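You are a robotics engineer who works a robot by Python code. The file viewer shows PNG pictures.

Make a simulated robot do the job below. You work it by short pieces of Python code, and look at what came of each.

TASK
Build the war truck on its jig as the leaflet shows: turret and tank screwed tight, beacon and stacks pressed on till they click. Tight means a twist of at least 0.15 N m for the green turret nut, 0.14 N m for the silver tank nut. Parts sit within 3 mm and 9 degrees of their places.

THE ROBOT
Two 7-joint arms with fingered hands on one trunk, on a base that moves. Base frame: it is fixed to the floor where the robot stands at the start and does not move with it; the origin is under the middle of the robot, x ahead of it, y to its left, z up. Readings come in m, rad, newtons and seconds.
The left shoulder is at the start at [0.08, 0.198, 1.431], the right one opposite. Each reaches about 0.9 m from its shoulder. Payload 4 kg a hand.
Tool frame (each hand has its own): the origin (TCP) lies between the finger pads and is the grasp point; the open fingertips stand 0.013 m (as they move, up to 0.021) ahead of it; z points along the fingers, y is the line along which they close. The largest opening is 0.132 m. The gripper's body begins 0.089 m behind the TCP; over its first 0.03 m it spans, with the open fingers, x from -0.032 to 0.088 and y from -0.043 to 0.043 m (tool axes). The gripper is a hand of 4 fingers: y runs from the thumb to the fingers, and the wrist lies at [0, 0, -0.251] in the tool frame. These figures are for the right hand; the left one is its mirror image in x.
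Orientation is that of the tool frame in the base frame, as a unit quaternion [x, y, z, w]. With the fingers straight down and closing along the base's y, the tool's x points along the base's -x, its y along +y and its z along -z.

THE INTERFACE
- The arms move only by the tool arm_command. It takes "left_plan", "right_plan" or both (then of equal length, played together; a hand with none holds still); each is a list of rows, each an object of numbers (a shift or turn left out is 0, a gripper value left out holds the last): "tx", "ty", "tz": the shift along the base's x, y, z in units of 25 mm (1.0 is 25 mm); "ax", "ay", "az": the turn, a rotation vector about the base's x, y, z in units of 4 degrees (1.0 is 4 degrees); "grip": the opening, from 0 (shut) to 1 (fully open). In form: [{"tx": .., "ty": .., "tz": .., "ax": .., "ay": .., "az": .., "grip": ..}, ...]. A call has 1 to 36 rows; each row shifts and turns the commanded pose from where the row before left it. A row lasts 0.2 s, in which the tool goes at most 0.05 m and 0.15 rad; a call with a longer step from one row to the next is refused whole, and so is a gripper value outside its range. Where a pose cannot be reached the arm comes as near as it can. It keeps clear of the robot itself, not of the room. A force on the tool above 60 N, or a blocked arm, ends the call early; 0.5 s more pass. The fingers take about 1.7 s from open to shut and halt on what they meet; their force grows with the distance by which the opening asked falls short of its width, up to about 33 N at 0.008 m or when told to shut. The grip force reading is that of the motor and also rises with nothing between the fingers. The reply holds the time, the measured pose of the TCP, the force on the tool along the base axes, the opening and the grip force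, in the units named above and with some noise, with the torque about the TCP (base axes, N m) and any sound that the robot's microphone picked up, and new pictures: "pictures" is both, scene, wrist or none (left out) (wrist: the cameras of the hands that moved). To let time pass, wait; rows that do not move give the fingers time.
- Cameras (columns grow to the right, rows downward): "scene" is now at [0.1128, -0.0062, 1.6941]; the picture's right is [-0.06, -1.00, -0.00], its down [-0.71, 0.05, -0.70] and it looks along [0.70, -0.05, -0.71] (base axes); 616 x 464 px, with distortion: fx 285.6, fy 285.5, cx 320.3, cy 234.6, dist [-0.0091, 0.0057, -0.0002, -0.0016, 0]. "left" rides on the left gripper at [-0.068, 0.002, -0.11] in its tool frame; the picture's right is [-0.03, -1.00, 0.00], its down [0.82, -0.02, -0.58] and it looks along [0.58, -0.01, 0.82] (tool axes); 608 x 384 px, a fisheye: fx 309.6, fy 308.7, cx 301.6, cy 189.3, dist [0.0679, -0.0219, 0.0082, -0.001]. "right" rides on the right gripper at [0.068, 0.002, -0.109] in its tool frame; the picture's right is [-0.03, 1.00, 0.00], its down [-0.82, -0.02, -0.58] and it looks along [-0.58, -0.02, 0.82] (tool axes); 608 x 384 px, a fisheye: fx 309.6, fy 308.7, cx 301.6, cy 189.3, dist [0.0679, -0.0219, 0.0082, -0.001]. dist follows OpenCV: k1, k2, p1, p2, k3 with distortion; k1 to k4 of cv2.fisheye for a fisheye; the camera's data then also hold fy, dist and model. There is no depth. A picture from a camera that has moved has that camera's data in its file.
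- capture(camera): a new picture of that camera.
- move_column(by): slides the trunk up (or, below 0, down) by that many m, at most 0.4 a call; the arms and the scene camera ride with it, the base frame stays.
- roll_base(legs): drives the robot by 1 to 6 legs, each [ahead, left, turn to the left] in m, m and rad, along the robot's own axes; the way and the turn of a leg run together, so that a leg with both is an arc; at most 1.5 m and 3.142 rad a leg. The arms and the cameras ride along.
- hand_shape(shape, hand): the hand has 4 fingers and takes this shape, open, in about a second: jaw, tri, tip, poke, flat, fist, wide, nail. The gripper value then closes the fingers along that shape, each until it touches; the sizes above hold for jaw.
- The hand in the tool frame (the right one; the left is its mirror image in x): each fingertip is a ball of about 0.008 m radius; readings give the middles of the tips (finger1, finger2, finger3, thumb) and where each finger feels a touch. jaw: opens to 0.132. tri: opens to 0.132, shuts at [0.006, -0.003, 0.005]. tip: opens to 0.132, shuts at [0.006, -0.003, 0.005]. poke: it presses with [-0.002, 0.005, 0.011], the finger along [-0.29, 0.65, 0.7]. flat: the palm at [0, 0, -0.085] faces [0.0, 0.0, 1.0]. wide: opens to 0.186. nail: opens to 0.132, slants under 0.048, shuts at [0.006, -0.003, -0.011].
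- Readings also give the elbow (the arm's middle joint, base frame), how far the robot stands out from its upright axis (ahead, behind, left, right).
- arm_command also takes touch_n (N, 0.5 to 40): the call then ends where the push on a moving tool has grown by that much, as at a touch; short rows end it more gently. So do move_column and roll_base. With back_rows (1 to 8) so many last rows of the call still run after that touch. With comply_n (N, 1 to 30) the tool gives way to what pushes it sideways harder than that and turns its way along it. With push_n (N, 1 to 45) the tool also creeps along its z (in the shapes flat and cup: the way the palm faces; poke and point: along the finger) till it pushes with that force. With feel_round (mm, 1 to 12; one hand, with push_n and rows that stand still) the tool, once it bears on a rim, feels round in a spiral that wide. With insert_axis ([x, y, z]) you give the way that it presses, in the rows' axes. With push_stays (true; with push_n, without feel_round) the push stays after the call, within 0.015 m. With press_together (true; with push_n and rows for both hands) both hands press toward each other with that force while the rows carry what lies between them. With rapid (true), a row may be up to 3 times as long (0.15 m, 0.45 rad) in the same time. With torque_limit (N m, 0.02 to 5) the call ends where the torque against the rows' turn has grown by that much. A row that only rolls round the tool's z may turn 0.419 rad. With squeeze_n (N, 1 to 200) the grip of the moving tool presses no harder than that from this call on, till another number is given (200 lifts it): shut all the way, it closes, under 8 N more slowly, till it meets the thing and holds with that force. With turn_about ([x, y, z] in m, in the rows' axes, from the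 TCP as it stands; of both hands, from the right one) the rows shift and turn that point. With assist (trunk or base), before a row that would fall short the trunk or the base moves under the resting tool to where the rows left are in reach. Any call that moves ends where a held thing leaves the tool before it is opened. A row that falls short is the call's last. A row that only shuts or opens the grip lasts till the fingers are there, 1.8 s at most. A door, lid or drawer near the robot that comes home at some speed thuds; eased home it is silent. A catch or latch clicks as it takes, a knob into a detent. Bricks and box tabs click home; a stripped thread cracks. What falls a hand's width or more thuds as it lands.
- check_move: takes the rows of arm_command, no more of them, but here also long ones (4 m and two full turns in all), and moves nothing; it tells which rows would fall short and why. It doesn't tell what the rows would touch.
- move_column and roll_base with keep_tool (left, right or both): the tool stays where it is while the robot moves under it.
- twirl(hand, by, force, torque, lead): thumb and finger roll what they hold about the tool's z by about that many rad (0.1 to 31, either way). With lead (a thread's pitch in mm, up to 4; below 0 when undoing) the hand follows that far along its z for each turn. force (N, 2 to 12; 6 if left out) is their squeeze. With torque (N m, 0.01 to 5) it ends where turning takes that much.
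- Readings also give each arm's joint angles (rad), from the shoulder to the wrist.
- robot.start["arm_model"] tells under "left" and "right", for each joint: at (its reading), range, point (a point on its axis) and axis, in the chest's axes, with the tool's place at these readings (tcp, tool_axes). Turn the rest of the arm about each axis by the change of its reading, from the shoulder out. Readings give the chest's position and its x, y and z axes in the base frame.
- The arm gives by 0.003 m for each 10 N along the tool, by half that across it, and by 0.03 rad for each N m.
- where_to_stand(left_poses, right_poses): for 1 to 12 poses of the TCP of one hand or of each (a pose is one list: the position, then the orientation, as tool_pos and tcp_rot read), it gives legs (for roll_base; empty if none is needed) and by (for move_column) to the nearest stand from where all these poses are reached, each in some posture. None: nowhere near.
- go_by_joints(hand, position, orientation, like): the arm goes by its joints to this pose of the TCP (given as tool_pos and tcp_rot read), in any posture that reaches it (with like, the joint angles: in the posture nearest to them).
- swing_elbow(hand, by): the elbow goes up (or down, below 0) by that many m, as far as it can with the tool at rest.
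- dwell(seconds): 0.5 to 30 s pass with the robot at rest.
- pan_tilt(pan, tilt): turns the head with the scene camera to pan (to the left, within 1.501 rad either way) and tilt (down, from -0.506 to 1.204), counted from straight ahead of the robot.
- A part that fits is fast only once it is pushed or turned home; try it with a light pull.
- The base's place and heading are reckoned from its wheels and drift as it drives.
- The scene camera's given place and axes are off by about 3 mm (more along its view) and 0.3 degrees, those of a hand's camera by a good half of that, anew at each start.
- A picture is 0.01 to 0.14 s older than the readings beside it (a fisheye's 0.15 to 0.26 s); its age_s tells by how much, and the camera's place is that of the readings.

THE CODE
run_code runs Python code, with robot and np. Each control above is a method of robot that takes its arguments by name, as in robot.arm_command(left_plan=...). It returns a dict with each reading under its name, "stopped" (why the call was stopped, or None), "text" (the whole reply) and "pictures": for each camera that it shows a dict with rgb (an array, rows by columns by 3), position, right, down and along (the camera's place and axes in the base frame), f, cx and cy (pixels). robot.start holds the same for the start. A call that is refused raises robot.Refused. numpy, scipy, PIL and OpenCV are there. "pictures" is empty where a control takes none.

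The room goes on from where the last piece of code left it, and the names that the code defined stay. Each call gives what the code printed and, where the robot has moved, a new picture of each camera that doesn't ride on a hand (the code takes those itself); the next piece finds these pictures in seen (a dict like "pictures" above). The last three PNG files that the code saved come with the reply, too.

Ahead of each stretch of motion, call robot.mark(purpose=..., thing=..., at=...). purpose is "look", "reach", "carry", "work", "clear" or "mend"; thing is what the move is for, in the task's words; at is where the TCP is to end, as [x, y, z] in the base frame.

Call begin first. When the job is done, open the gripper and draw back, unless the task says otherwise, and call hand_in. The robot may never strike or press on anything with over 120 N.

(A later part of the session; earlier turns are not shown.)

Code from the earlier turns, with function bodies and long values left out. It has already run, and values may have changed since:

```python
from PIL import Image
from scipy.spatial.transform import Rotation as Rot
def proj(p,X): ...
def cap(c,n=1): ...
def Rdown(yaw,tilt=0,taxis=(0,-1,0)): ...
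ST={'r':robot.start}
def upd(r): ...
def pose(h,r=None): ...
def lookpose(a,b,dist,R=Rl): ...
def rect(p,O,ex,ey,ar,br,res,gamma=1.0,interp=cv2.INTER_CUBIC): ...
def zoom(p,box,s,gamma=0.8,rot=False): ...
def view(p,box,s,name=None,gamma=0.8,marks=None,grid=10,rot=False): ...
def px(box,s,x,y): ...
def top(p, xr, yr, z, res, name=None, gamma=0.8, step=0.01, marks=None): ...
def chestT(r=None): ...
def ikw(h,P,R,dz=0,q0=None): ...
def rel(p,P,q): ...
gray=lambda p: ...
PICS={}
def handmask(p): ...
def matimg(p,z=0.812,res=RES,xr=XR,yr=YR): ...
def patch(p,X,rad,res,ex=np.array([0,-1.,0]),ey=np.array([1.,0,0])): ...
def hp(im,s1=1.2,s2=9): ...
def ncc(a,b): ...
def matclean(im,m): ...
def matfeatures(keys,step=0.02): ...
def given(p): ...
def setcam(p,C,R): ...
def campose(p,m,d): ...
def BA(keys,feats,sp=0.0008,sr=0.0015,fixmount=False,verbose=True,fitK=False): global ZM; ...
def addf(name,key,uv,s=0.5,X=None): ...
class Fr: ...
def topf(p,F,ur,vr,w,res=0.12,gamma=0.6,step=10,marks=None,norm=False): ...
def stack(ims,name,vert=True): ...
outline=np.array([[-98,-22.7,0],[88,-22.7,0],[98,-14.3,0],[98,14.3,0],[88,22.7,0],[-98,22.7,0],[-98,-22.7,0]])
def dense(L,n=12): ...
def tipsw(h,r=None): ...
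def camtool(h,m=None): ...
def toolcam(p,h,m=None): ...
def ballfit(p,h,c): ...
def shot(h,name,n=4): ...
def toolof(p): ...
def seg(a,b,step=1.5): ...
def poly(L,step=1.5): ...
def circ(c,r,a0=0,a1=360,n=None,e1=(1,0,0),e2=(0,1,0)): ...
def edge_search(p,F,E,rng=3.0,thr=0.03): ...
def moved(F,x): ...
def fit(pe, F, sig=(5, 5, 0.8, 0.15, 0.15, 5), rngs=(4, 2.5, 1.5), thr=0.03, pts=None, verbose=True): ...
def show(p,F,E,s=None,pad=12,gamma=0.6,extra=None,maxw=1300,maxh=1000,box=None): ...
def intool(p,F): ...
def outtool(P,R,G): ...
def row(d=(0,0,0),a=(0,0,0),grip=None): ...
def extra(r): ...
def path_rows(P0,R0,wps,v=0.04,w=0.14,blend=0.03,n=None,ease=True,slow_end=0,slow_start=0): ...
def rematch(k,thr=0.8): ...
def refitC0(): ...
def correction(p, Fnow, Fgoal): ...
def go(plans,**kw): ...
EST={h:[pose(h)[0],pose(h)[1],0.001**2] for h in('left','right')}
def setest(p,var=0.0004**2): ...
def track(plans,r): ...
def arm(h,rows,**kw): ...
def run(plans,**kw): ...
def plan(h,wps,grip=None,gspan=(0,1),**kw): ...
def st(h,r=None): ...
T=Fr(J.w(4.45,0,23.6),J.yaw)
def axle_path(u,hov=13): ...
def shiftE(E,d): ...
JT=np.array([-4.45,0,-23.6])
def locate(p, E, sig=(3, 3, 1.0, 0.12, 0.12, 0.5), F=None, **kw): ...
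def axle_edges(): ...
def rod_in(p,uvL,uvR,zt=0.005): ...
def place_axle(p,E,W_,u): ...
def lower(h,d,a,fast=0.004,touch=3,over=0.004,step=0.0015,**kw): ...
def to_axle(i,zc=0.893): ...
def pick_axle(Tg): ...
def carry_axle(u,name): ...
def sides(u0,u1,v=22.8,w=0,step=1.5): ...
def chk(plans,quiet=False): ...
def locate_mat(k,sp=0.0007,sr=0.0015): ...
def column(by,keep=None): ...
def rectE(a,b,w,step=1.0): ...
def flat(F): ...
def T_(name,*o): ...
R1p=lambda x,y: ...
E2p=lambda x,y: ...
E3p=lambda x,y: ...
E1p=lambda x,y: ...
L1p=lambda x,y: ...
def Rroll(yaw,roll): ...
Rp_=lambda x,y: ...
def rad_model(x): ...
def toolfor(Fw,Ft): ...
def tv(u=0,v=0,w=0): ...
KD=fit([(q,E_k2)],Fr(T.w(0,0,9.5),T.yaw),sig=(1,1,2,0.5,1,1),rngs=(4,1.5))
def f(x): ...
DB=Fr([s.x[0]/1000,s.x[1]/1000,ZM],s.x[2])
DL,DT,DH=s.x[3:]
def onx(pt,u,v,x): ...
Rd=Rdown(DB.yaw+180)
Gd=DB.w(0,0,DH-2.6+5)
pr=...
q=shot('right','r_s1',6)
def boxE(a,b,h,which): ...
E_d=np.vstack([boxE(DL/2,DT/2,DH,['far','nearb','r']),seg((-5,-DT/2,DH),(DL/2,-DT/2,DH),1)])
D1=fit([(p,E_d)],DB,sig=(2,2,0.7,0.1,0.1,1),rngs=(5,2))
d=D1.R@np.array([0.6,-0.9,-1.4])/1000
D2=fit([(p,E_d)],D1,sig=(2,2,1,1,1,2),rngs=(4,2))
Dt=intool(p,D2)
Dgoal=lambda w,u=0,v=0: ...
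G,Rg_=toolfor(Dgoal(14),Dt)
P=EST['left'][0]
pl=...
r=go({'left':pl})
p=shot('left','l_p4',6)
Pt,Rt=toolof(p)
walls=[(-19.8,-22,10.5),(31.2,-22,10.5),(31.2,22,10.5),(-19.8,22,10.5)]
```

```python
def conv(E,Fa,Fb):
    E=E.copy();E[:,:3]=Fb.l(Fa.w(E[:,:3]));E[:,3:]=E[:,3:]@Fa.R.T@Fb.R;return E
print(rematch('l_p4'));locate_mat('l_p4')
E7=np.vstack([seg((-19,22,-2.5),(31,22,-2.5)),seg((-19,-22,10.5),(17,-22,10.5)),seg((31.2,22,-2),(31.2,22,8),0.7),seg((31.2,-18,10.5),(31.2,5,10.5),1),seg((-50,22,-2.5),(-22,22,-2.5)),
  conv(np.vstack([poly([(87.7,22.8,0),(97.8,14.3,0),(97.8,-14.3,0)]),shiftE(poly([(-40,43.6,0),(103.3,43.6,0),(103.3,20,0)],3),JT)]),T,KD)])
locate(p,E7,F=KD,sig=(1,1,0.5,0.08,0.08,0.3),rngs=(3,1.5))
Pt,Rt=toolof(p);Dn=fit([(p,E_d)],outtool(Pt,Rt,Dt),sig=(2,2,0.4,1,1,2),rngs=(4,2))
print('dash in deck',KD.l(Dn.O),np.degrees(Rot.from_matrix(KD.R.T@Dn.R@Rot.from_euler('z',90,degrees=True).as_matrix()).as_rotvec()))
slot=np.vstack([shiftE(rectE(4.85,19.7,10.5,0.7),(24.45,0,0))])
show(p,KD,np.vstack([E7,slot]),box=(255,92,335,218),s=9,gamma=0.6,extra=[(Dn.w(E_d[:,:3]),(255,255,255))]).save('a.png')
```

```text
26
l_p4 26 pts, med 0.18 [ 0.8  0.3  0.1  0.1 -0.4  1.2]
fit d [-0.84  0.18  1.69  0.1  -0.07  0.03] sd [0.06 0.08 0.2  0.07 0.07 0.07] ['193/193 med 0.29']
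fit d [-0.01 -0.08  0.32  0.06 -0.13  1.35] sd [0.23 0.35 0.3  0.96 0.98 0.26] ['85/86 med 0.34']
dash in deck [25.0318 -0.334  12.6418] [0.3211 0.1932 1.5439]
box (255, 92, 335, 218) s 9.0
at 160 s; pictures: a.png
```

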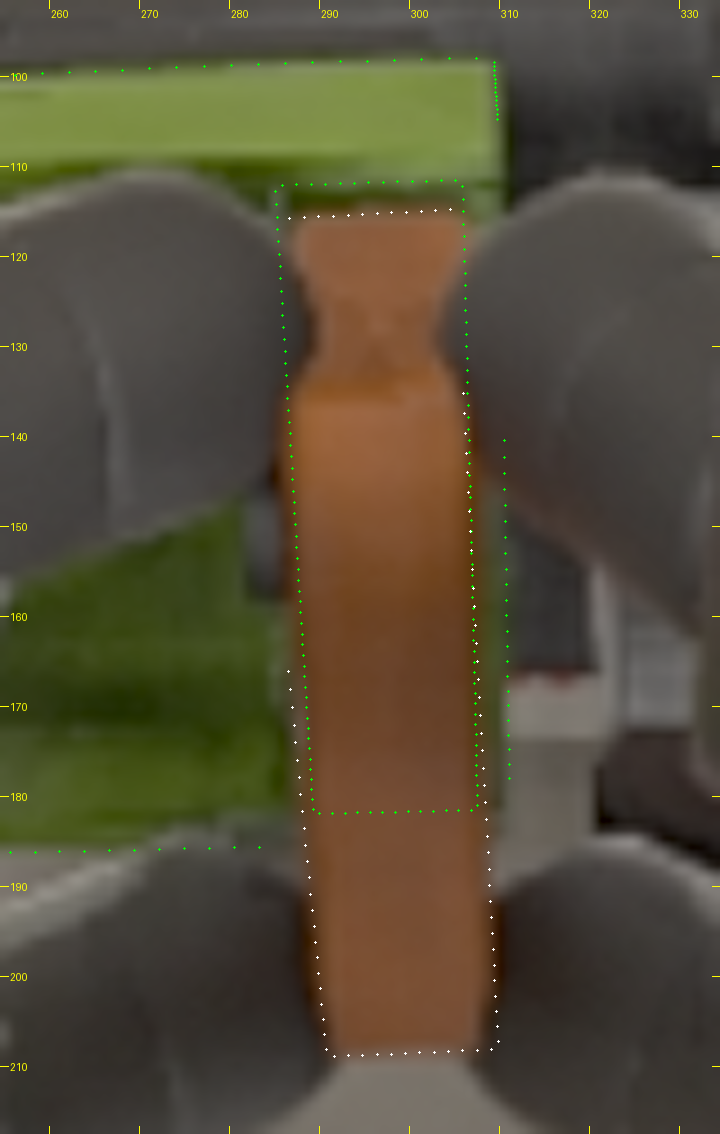

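```python
import inspect
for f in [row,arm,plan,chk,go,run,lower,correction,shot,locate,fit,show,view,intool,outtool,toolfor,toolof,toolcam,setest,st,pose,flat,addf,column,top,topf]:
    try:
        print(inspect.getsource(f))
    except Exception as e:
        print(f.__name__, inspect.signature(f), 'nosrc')
```

```text
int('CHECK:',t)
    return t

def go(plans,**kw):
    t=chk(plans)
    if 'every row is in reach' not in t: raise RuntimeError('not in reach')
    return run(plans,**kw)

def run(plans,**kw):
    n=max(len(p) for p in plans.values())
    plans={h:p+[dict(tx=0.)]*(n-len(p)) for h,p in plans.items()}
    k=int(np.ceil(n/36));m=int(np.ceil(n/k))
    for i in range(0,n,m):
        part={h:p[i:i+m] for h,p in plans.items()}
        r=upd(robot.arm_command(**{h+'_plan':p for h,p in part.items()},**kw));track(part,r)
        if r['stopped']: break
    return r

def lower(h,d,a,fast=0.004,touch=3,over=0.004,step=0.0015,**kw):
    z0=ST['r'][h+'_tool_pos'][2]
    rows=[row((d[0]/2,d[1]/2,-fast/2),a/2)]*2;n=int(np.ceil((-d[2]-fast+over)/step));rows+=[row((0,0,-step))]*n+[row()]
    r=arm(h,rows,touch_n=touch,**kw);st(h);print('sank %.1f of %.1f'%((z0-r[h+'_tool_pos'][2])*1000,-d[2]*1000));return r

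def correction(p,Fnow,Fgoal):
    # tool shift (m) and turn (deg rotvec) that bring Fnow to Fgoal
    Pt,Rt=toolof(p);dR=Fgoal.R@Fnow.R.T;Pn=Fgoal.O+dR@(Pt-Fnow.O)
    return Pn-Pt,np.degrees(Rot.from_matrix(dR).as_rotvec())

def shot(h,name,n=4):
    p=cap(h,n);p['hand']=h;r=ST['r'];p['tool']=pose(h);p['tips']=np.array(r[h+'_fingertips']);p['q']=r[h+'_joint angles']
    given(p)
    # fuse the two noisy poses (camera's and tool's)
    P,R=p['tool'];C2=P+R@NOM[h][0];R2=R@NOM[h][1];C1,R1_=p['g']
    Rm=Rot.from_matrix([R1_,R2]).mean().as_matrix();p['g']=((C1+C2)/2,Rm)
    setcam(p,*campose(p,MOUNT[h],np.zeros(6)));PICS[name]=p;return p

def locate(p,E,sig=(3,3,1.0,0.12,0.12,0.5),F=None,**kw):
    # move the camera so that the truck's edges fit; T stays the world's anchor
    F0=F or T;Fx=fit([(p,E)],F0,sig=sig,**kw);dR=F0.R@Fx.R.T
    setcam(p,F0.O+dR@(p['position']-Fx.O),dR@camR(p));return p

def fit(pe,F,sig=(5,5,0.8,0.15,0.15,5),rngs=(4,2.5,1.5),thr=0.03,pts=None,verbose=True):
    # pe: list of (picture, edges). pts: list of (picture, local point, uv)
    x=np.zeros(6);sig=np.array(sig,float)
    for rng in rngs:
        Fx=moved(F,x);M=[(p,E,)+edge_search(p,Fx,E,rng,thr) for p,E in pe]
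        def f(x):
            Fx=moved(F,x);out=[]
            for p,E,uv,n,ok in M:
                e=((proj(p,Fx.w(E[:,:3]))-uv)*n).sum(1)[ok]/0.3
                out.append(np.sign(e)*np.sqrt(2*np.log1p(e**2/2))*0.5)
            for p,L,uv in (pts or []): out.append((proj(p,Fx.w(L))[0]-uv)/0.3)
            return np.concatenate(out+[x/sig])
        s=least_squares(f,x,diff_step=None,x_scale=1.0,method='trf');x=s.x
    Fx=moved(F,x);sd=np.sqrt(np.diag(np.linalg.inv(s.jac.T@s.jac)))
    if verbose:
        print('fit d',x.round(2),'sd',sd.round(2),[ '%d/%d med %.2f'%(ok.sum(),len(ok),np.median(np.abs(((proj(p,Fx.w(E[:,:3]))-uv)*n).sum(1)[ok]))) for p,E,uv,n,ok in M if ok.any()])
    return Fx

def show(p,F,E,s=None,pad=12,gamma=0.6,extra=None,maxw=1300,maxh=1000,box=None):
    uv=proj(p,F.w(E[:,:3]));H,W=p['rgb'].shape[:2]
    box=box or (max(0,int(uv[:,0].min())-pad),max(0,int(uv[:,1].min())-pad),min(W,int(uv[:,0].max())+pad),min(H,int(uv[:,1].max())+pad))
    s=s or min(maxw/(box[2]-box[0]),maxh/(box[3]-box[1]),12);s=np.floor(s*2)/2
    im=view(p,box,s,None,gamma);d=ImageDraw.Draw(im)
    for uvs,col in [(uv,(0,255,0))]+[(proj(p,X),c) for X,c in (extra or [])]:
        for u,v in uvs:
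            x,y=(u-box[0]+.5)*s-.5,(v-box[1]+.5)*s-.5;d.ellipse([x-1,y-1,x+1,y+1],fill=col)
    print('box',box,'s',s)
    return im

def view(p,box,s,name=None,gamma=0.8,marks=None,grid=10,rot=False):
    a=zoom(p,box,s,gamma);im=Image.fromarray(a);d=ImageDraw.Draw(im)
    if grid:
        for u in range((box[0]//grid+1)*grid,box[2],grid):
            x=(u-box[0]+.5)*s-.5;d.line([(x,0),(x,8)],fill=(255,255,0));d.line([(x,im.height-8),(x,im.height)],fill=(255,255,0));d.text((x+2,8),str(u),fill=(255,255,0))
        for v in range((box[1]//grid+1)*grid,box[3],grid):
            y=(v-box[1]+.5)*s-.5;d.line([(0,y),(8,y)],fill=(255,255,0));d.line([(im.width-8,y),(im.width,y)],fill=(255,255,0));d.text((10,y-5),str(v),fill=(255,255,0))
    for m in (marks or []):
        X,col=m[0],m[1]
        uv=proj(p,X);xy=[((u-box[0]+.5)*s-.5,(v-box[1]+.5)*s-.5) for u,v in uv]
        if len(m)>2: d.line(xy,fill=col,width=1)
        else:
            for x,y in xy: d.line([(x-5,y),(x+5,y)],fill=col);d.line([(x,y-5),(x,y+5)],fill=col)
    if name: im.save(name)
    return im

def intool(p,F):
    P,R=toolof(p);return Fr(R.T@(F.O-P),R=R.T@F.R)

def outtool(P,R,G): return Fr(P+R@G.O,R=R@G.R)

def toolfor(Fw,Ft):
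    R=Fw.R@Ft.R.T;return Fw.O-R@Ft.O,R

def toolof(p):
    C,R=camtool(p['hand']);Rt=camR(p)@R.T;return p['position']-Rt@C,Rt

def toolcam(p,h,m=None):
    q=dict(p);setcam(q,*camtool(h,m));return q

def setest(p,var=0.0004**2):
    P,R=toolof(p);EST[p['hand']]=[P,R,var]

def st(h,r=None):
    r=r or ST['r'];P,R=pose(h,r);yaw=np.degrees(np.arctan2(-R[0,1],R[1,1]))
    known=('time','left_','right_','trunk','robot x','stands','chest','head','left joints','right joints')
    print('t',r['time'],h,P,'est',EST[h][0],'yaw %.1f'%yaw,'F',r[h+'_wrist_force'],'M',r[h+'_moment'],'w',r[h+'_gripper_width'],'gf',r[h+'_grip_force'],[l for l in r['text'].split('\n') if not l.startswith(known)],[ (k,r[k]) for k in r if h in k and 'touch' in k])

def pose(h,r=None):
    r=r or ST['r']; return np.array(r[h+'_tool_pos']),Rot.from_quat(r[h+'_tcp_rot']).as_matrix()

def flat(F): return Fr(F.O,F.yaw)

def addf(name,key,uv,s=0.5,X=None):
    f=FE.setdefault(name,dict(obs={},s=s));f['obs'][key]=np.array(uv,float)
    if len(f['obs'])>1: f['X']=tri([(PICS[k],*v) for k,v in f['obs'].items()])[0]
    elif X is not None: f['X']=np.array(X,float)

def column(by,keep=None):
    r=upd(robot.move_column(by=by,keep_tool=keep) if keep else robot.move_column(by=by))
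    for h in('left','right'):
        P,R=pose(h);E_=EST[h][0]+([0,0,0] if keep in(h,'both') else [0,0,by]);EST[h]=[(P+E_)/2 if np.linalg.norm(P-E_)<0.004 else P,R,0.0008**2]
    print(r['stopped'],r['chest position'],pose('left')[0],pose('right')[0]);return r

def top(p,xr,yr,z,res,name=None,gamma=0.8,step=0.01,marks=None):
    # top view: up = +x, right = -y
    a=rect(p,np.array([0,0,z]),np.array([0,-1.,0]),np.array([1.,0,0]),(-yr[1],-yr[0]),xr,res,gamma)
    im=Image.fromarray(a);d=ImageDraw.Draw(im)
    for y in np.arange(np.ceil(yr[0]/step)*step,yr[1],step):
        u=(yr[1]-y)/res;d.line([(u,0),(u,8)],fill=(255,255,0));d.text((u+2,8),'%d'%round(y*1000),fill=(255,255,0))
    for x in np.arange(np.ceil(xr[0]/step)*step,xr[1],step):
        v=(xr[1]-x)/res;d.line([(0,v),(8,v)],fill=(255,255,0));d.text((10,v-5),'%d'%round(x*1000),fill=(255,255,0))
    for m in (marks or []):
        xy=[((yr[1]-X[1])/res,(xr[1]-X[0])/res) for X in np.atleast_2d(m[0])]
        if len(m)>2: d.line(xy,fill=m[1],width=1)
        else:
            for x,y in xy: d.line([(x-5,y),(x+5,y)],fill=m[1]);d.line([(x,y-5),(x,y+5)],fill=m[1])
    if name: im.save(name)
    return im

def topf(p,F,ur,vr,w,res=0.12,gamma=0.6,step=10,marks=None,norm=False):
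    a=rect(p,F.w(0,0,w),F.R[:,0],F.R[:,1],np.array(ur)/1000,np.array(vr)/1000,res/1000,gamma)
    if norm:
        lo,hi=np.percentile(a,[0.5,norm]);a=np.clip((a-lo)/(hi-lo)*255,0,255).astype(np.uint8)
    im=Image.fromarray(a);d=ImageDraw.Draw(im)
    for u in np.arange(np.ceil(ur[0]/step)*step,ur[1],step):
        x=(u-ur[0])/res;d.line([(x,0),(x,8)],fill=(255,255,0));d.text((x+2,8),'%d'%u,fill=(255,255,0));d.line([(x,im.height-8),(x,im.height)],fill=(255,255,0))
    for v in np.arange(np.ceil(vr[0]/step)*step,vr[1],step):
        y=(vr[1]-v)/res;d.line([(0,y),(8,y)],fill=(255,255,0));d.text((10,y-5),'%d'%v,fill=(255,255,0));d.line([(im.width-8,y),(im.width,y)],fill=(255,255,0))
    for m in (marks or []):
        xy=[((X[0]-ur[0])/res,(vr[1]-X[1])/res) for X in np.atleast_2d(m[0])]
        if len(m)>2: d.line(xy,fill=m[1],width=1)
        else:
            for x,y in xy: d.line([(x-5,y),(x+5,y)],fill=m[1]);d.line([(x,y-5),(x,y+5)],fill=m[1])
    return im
at 160 s; pictures: none, as the robot has not moved
```

```python
p=PICS['l_p4'];print(KD.l(Dn.O),Dn.yaw-(KD.yaw-90));print(correction(p,flat(Dn),Dgoal(0)))
view(p,(150,60,460,330),4,'a.png',0.6)
Image.fromarray(cap('scene',3)['rgb']).resize((1232,928),Image.BICUBIC).save('b.png')
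st('left');st('right')
print([k for k in PICS])
```

```text
[25.0318 -0.334  12.6418] 1.5432999614545224
(array([ 0.0002,  0.0005, -0.0126]), array([ 0.    ,  0.    , -1.5433]))
Traceback (most recent call last):
  File "code108", line 3, in <module>
    Image.fromarray(cap('scene',3)['rgb']).resize((1232,928),Image.BICUBIC).save('b.png')
    ~~~~~~~~~~~~~~~^^^^^^^^^^^^^^^^^^^^^^^
TypeError: Cannot handle this data type: (1, 1, 3), <f8
at 160 s; pictures: a.png
```

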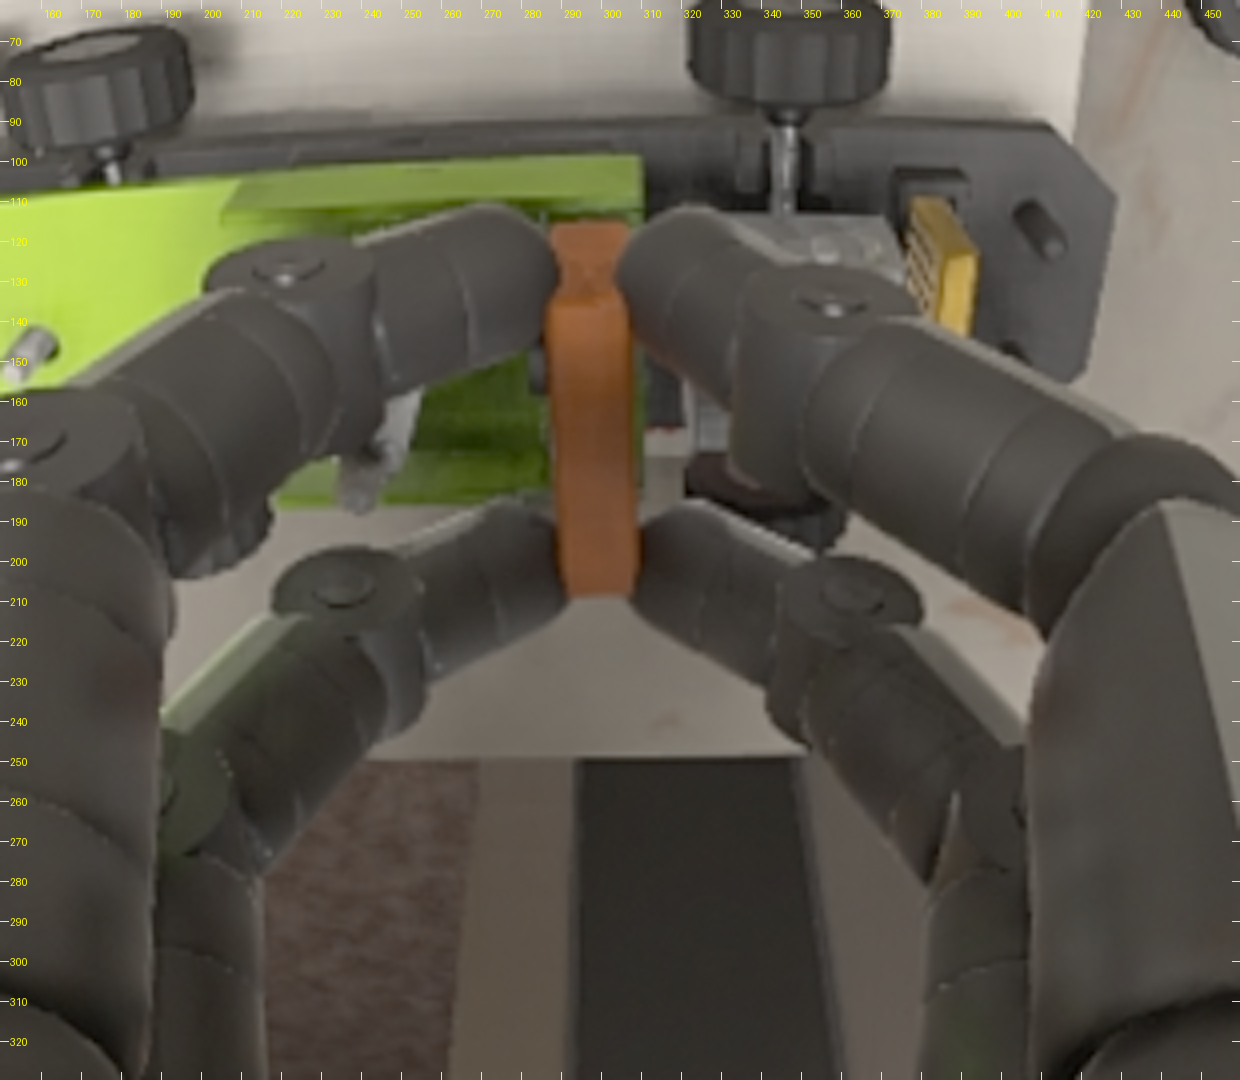

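```python
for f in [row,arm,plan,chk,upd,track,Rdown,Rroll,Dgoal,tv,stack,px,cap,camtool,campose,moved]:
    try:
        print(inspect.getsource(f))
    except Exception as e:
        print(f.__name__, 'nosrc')
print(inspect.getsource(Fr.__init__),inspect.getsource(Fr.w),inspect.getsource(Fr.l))
Image.fromarray(cap('scene',3)['rgb'].astype(np.uint8)).resize((1232,928),Image.BICUBIC).save('b.png')
st('left');st('right')
print([k for k in PICS])
```

```text
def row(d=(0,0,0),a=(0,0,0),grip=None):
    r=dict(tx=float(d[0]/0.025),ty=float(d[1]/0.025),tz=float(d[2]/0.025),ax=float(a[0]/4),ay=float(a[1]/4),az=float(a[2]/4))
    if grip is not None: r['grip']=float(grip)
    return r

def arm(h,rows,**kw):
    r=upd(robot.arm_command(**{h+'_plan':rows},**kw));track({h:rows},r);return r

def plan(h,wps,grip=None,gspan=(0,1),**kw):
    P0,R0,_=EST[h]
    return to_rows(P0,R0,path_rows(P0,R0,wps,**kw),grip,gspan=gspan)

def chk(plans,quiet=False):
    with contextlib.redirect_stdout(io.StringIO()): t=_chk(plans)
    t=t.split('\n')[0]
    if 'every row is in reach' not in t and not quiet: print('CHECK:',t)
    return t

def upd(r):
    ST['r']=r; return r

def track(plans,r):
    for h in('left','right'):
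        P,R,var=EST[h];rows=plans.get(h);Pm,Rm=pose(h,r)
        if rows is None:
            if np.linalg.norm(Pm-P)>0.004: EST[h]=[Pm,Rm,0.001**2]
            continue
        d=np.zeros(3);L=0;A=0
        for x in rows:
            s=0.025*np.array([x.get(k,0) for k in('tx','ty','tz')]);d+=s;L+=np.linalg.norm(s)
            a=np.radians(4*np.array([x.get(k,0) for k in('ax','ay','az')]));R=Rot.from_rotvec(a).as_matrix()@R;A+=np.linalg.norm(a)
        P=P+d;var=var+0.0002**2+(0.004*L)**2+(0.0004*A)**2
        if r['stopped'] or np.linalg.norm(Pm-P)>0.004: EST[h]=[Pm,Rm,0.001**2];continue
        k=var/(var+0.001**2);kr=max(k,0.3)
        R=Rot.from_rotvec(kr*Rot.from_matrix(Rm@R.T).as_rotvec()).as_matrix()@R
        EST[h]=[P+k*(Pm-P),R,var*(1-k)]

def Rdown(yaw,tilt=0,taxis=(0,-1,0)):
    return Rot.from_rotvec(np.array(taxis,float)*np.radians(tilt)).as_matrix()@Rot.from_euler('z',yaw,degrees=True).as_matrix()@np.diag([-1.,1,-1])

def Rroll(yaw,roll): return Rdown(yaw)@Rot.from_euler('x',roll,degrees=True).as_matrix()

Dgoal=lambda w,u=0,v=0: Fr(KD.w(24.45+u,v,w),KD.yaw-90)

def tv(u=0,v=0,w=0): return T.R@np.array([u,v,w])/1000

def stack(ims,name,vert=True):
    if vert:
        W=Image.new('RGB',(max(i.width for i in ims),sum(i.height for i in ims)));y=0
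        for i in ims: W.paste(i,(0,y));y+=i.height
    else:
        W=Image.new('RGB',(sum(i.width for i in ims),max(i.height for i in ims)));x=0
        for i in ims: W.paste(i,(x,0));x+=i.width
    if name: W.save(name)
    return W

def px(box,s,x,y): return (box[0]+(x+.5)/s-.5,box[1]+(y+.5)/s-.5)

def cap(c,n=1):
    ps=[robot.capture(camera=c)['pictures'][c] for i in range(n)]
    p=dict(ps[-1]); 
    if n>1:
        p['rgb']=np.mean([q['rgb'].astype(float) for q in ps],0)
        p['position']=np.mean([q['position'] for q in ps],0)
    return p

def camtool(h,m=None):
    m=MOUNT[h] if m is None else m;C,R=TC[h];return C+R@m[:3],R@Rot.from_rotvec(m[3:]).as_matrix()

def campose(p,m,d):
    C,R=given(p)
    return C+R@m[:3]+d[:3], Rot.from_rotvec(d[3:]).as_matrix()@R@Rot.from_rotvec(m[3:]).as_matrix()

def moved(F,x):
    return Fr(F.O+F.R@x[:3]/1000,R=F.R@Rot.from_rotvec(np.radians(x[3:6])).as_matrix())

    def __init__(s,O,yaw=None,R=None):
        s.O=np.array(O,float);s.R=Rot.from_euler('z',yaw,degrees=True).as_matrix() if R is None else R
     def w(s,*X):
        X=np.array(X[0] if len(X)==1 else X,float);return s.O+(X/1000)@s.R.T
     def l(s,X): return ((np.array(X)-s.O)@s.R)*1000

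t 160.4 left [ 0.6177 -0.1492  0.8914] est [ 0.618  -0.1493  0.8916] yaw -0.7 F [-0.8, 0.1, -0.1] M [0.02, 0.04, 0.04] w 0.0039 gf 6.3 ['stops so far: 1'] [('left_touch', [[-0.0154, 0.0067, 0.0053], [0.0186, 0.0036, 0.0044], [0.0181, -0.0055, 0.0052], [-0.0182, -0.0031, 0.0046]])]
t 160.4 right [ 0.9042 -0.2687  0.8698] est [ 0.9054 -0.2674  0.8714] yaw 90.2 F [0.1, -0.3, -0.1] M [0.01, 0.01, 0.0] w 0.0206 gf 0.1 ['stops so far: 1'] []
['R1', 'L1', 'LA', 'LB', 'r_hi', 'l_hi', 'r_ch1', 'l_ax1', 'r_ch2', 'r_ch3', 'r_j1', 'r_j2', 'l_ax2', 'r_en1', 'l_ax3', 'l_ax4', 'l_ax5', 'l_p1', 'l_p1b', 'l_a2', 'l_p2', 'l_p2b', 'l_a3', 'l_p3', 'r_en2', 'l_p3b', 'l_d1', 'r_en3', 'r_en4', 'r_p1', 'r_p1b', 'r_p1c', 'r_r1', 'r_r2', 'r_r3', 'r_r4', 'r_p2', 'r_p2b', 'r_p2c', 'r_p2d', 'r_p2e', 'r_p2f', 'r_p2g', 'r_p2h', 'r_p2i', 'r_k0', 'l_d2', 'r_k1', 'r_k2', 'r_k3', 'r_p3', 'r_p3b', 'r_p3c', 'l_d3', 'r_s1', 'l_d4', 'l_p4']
at 160 s; pictures: b.png
```

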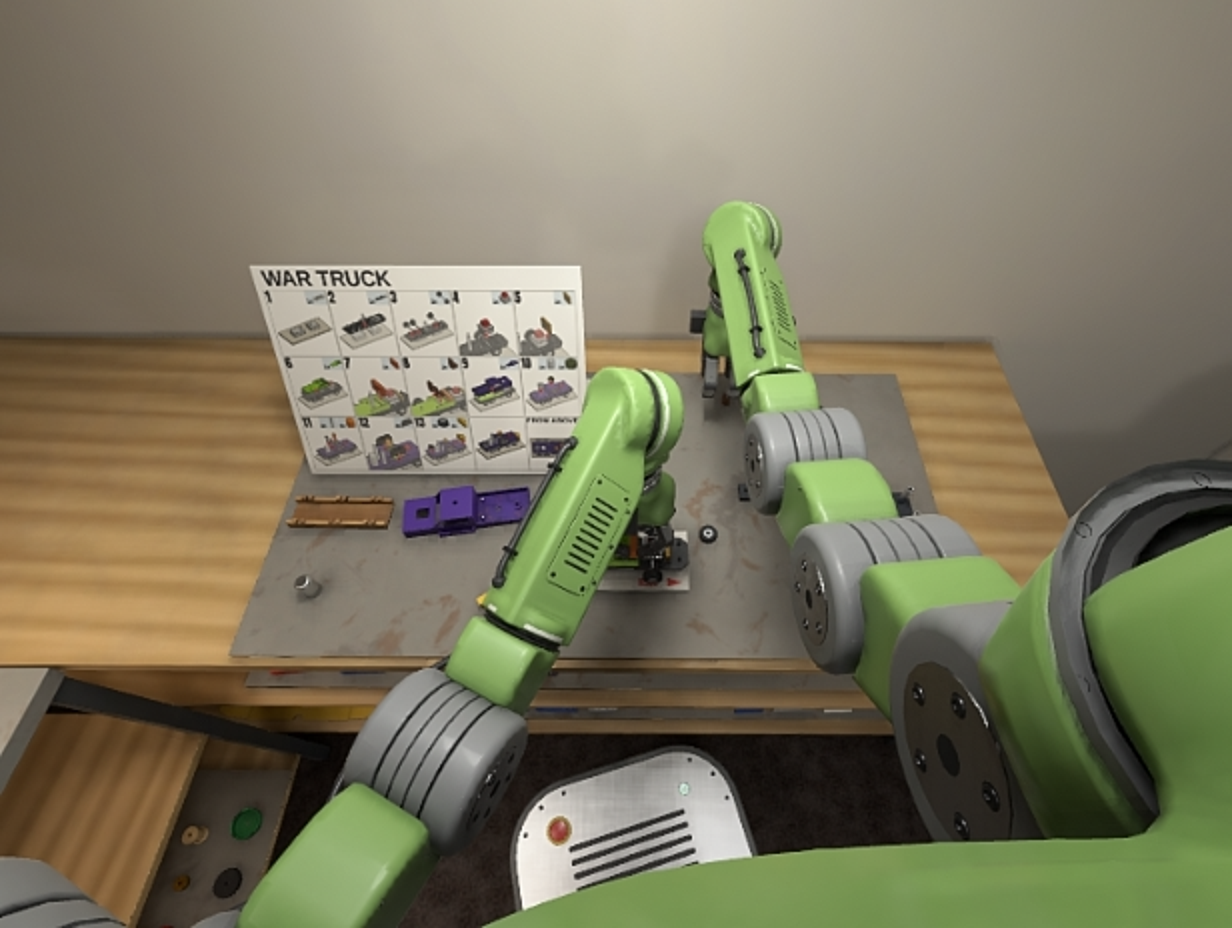

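```python
p=PICS['l_p4'];d,a=correction(p,flat(Dn),Dgoal(0));Dt=intool(p,Dn)
robot.mark(purpose='carry',thing='dashboard',at=[float(x) for x in EST['left'][0]+d])
z0=ST['r']['left_tool_pos'][2]
rows=[row((d[0]/2,d[1]/2,-0.0004),a/2)]*2+[row((0,0,-0.0012))]*11+[row()]
r=arm('left',rows,touch_n=2.5);st('left');print(r['stopped'],(z0-r['left_tool_pos'][2])*1000)
p=shot('left','l_p4b');view(p,(150,60,460,330),4,'a.png',0.6)
```

```text
t 163.4 left [ 0.6173 -0.1472  0.8827] est [ 0.6173 -0.1472  0.8827] yaw -2.4 F [-0.7, -0.2, 0.7] M [0.0, -0.03, 0.0] w 0.004 gf 5.9 ['stops so far: 1', "stopped in row 13 (left hand): the force on the tool changed by as much as was asked; the commanded pose now lies on the row's line, as far along as the tool got"] [('left_touch', [[-0.016, 0.0067, 0.005], [0.0174, 0.0041, 0.0047], [0.0188, -0.0049, 0.0048], [-0.0179, -0.0024, 0.0051]])]
stopped in row 13 (left hand): the force on the tool changed by as much as was asked; the commanded pose now lies on the row's line, as far along as the tool got 8.69999999999993
at 163 s; pictures: scene, a.png
```

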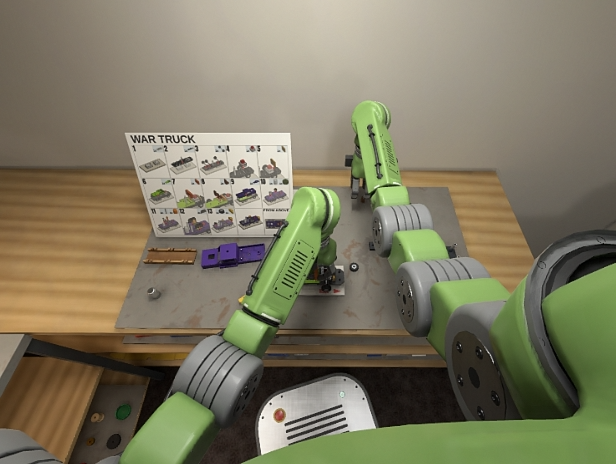

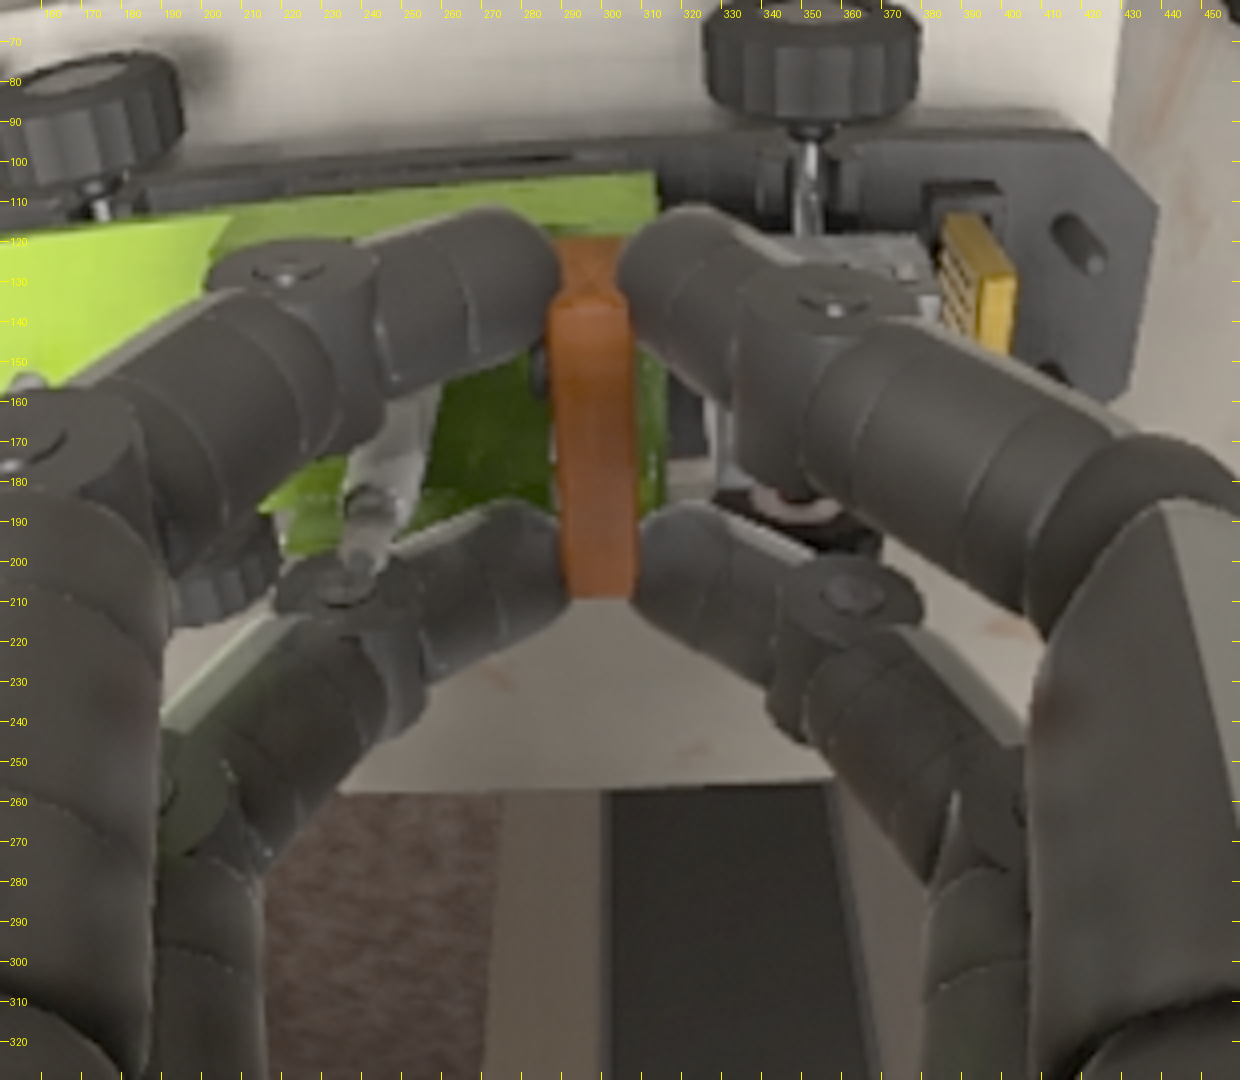

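```python
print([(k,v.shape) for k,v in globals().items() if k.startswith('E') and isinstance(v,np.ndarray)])
p0=PICS['l_p4'];p=PICS['l_p4b']
show(p0,KD,E7,box=(100,60,460,260),s=3.5).save('a.png')
show(p,KD,E7,box=(100,60,460,260),s=3.5).save('b.png')
```

```text
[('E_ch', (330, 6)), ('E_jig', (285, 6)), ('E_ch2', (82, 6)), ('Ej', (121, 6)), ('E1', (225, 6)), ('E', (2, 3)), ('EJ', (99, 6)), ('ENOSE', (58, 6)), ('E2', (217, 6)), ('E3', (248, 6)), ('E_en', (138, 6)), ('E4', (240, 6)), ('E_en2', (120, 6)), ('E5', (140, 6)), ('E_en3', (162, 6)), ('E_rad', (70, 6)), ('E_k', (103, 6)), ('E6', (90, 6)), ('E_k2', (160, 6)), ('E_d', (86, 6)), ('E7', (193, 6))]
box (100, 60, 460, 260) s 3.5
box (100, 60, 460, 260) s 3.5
at 163 s; pictures: a.png, b.png
```

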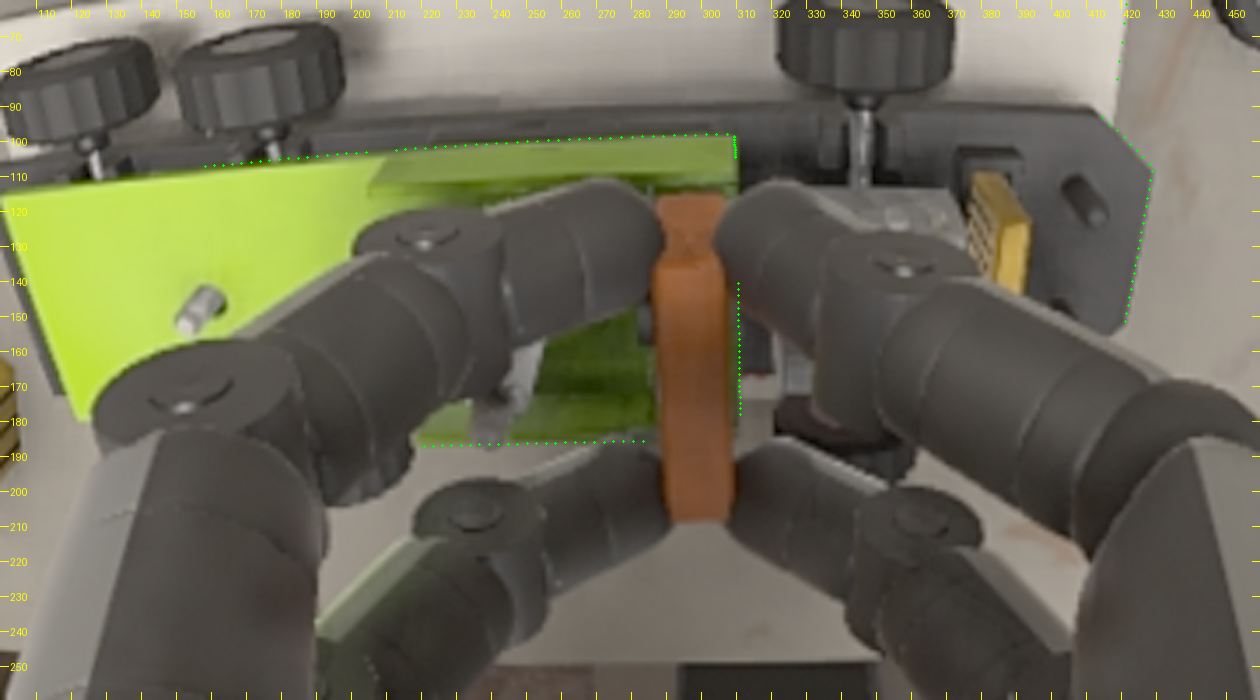

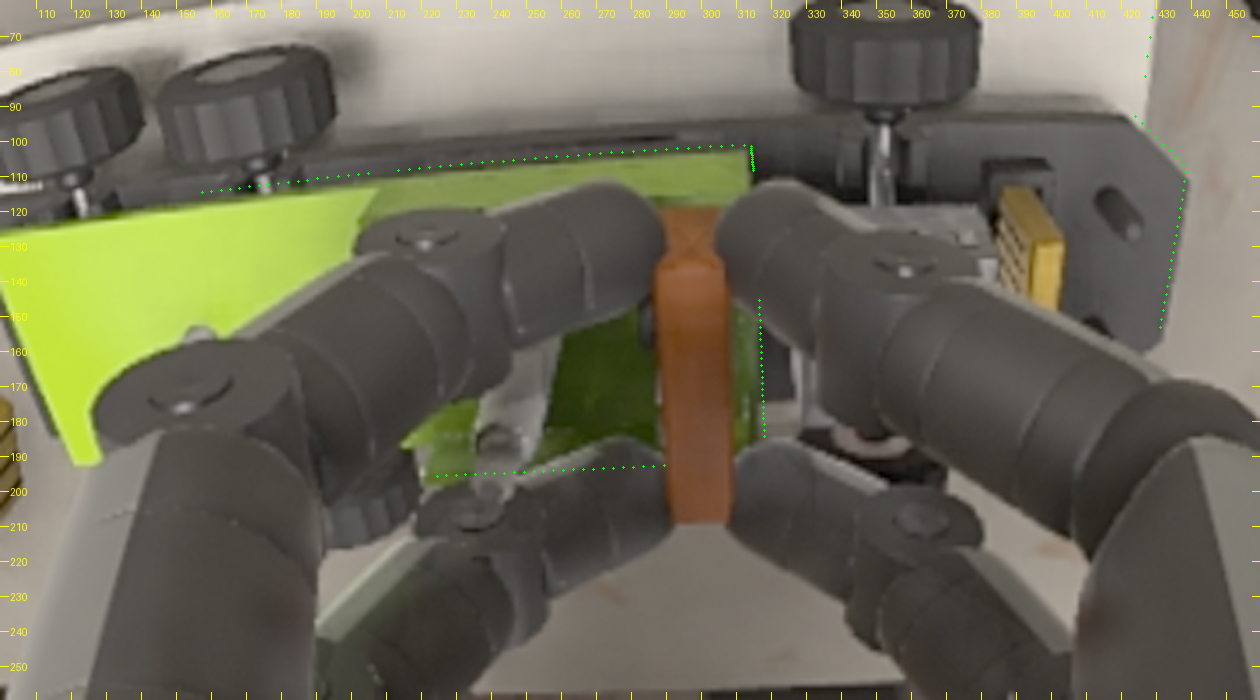

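```python
p=PICS['l_p4b']
E7b=np.vstack([E7,seg((-80,22,0),(-50,22,0),1.5)*0+E7[:1]]) if False else E7
uv=proj(p,KD.w(E7[:,:3]));keep=~((uv[:,1]>185)&(uv[:,1]<200)&(uv[:,0]>240)&(uv[:,0]<300))
locate(p,E7[keep],F=KD,sig=(3,3,3,0.12,0.12,0.5),rngs=(5,3,1.5))
Dn2=outtool(*toolof(p),Dt);print(KD.l(Dn2.O),Dn2.yaw-(KD.yaw-90))
print('tips',[KD.l(toolof(p)[0]+toolof(p)[1]@(p['tool'][1].T@(t-p['tool'][0]))) for t in p['tips']] if p['tips'].max()>0.5 else [KD.l(toolof(p)[0]+toolof(p)[1]@t) for t in p['tips']])
show(p,KD,E7,box=(100,60,460,260),s=3.5,extra=[(Dn2.w(E_d[:,:3]),(255,0,0))]).save('a.png')
view(p,(260,100,350,220),9,'b.png',0.5)
```

```text
fit d [-0.65 -0.04  2.99 -0.03  0.   -0.07] sd [0.06 0.1  0.3  0.1  0.1  0.07] ['174/175 med 0.22']
[22.8351 -0.8008  2.5196] -0.1264156432445418
tips [array([13.6246, 19.2207, 19.9584]), array([ 12.1979, -17.3861,  20.389 ]), array([ 33.367 , -18.6389,  20.3922]), array([33.9309, 17.2368, 20.0661])]
box (100, 60, 460, 260) s 3.5
at 163 s; pictures: a.png, b.png
```

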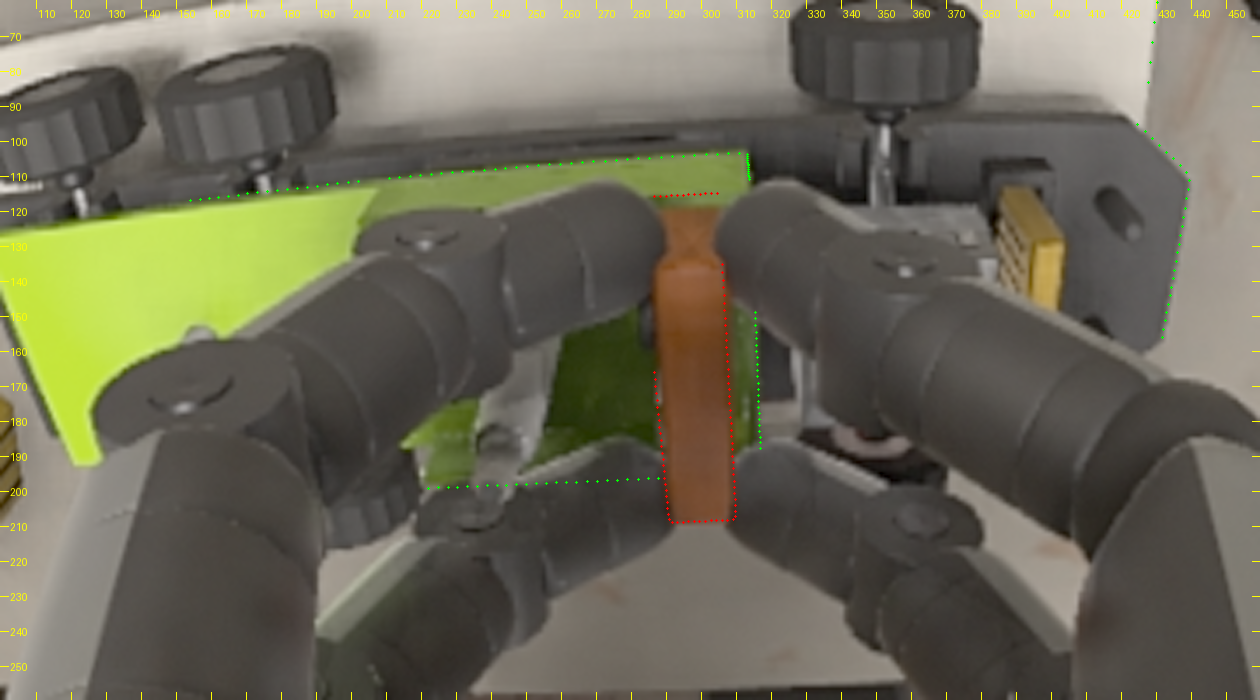

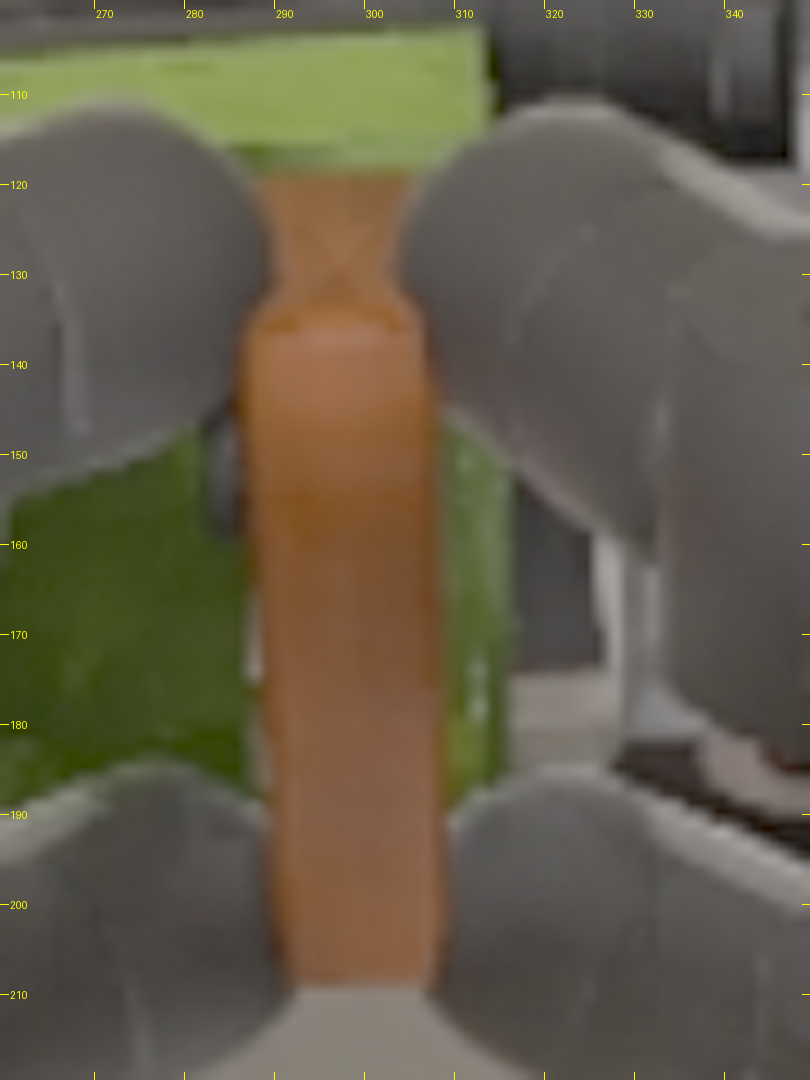

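```python
d,a=correction(p,flat(Dn2),Dgoal(0,0.15,-0.15));print(d,a)
robot.mark(purpose='carry',thing='dashboard',at=[float(x) for x in toolof(p)[0]+d])
r=arm('left',[row((d[0]*0.3,d[1]*0.3,0.001),a/2),row((d[0]*0.7,d[1]*0.7,0.0),a/2)]+[row((0,0,-0.0009))]*7+[row()],touch_n=2.5);st('left')
p=shot('left','l_p4c')
locate(p,E7[keep],F=KD,sig=(3,3,3,0.12,0.12,0.5),rngs=(5,3,1.5))
Dn3=outtool(*toolof(p),Dt);print(KD.l(Dn3.O),Dn3.yaw-(KD.yaw-90))
show(p,KD,E7,box=(100,60,460,260),s=3.5,extra=[(Dn3.w(E_d[:,:3]),(255,0,0))]).save('a.png')
view(p,(260,100,350,220),9,'b.png',0.5)
```

```text
[ 0.0007 -0.0017 -0.0025] [0.     0.     0.1264]
t 165.1 left [ 0.6189 -0.1476  0.8803] est [ 0.6189 -0.1476  0.8803] yaw -2.4 F [0.0, -0.5, -0.2] M [0.02, -0.01, 0.0] w 0.004 gf 5.9 ['stops so far: 1', "stopped in row 6 (left hand): the force on the tool changed by as much as was asked; the commanded pose now lies on the row's line, as far along as the tool got"] [('left_touch', [[-0.0155, 0.0075, 0.0053], [0.0186, 0.0038, 0.0051], [0.0188, -0.0046, 0.0044], [-0.018, -0.003, 0.0048]])]
fit d [-0.93 -0.25  0.05 -0.17 -0.16 -0.14] sd [0.06 0.1  0.28 0.11 0.1  0.07] ['175/175 med 0.35']
[24.2877  0.3341  3.7758] -0.04615806351202423
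box (100, 60, 460, 260) s 3.5
at 165 s; pictures: scene, a.png, b.png
```

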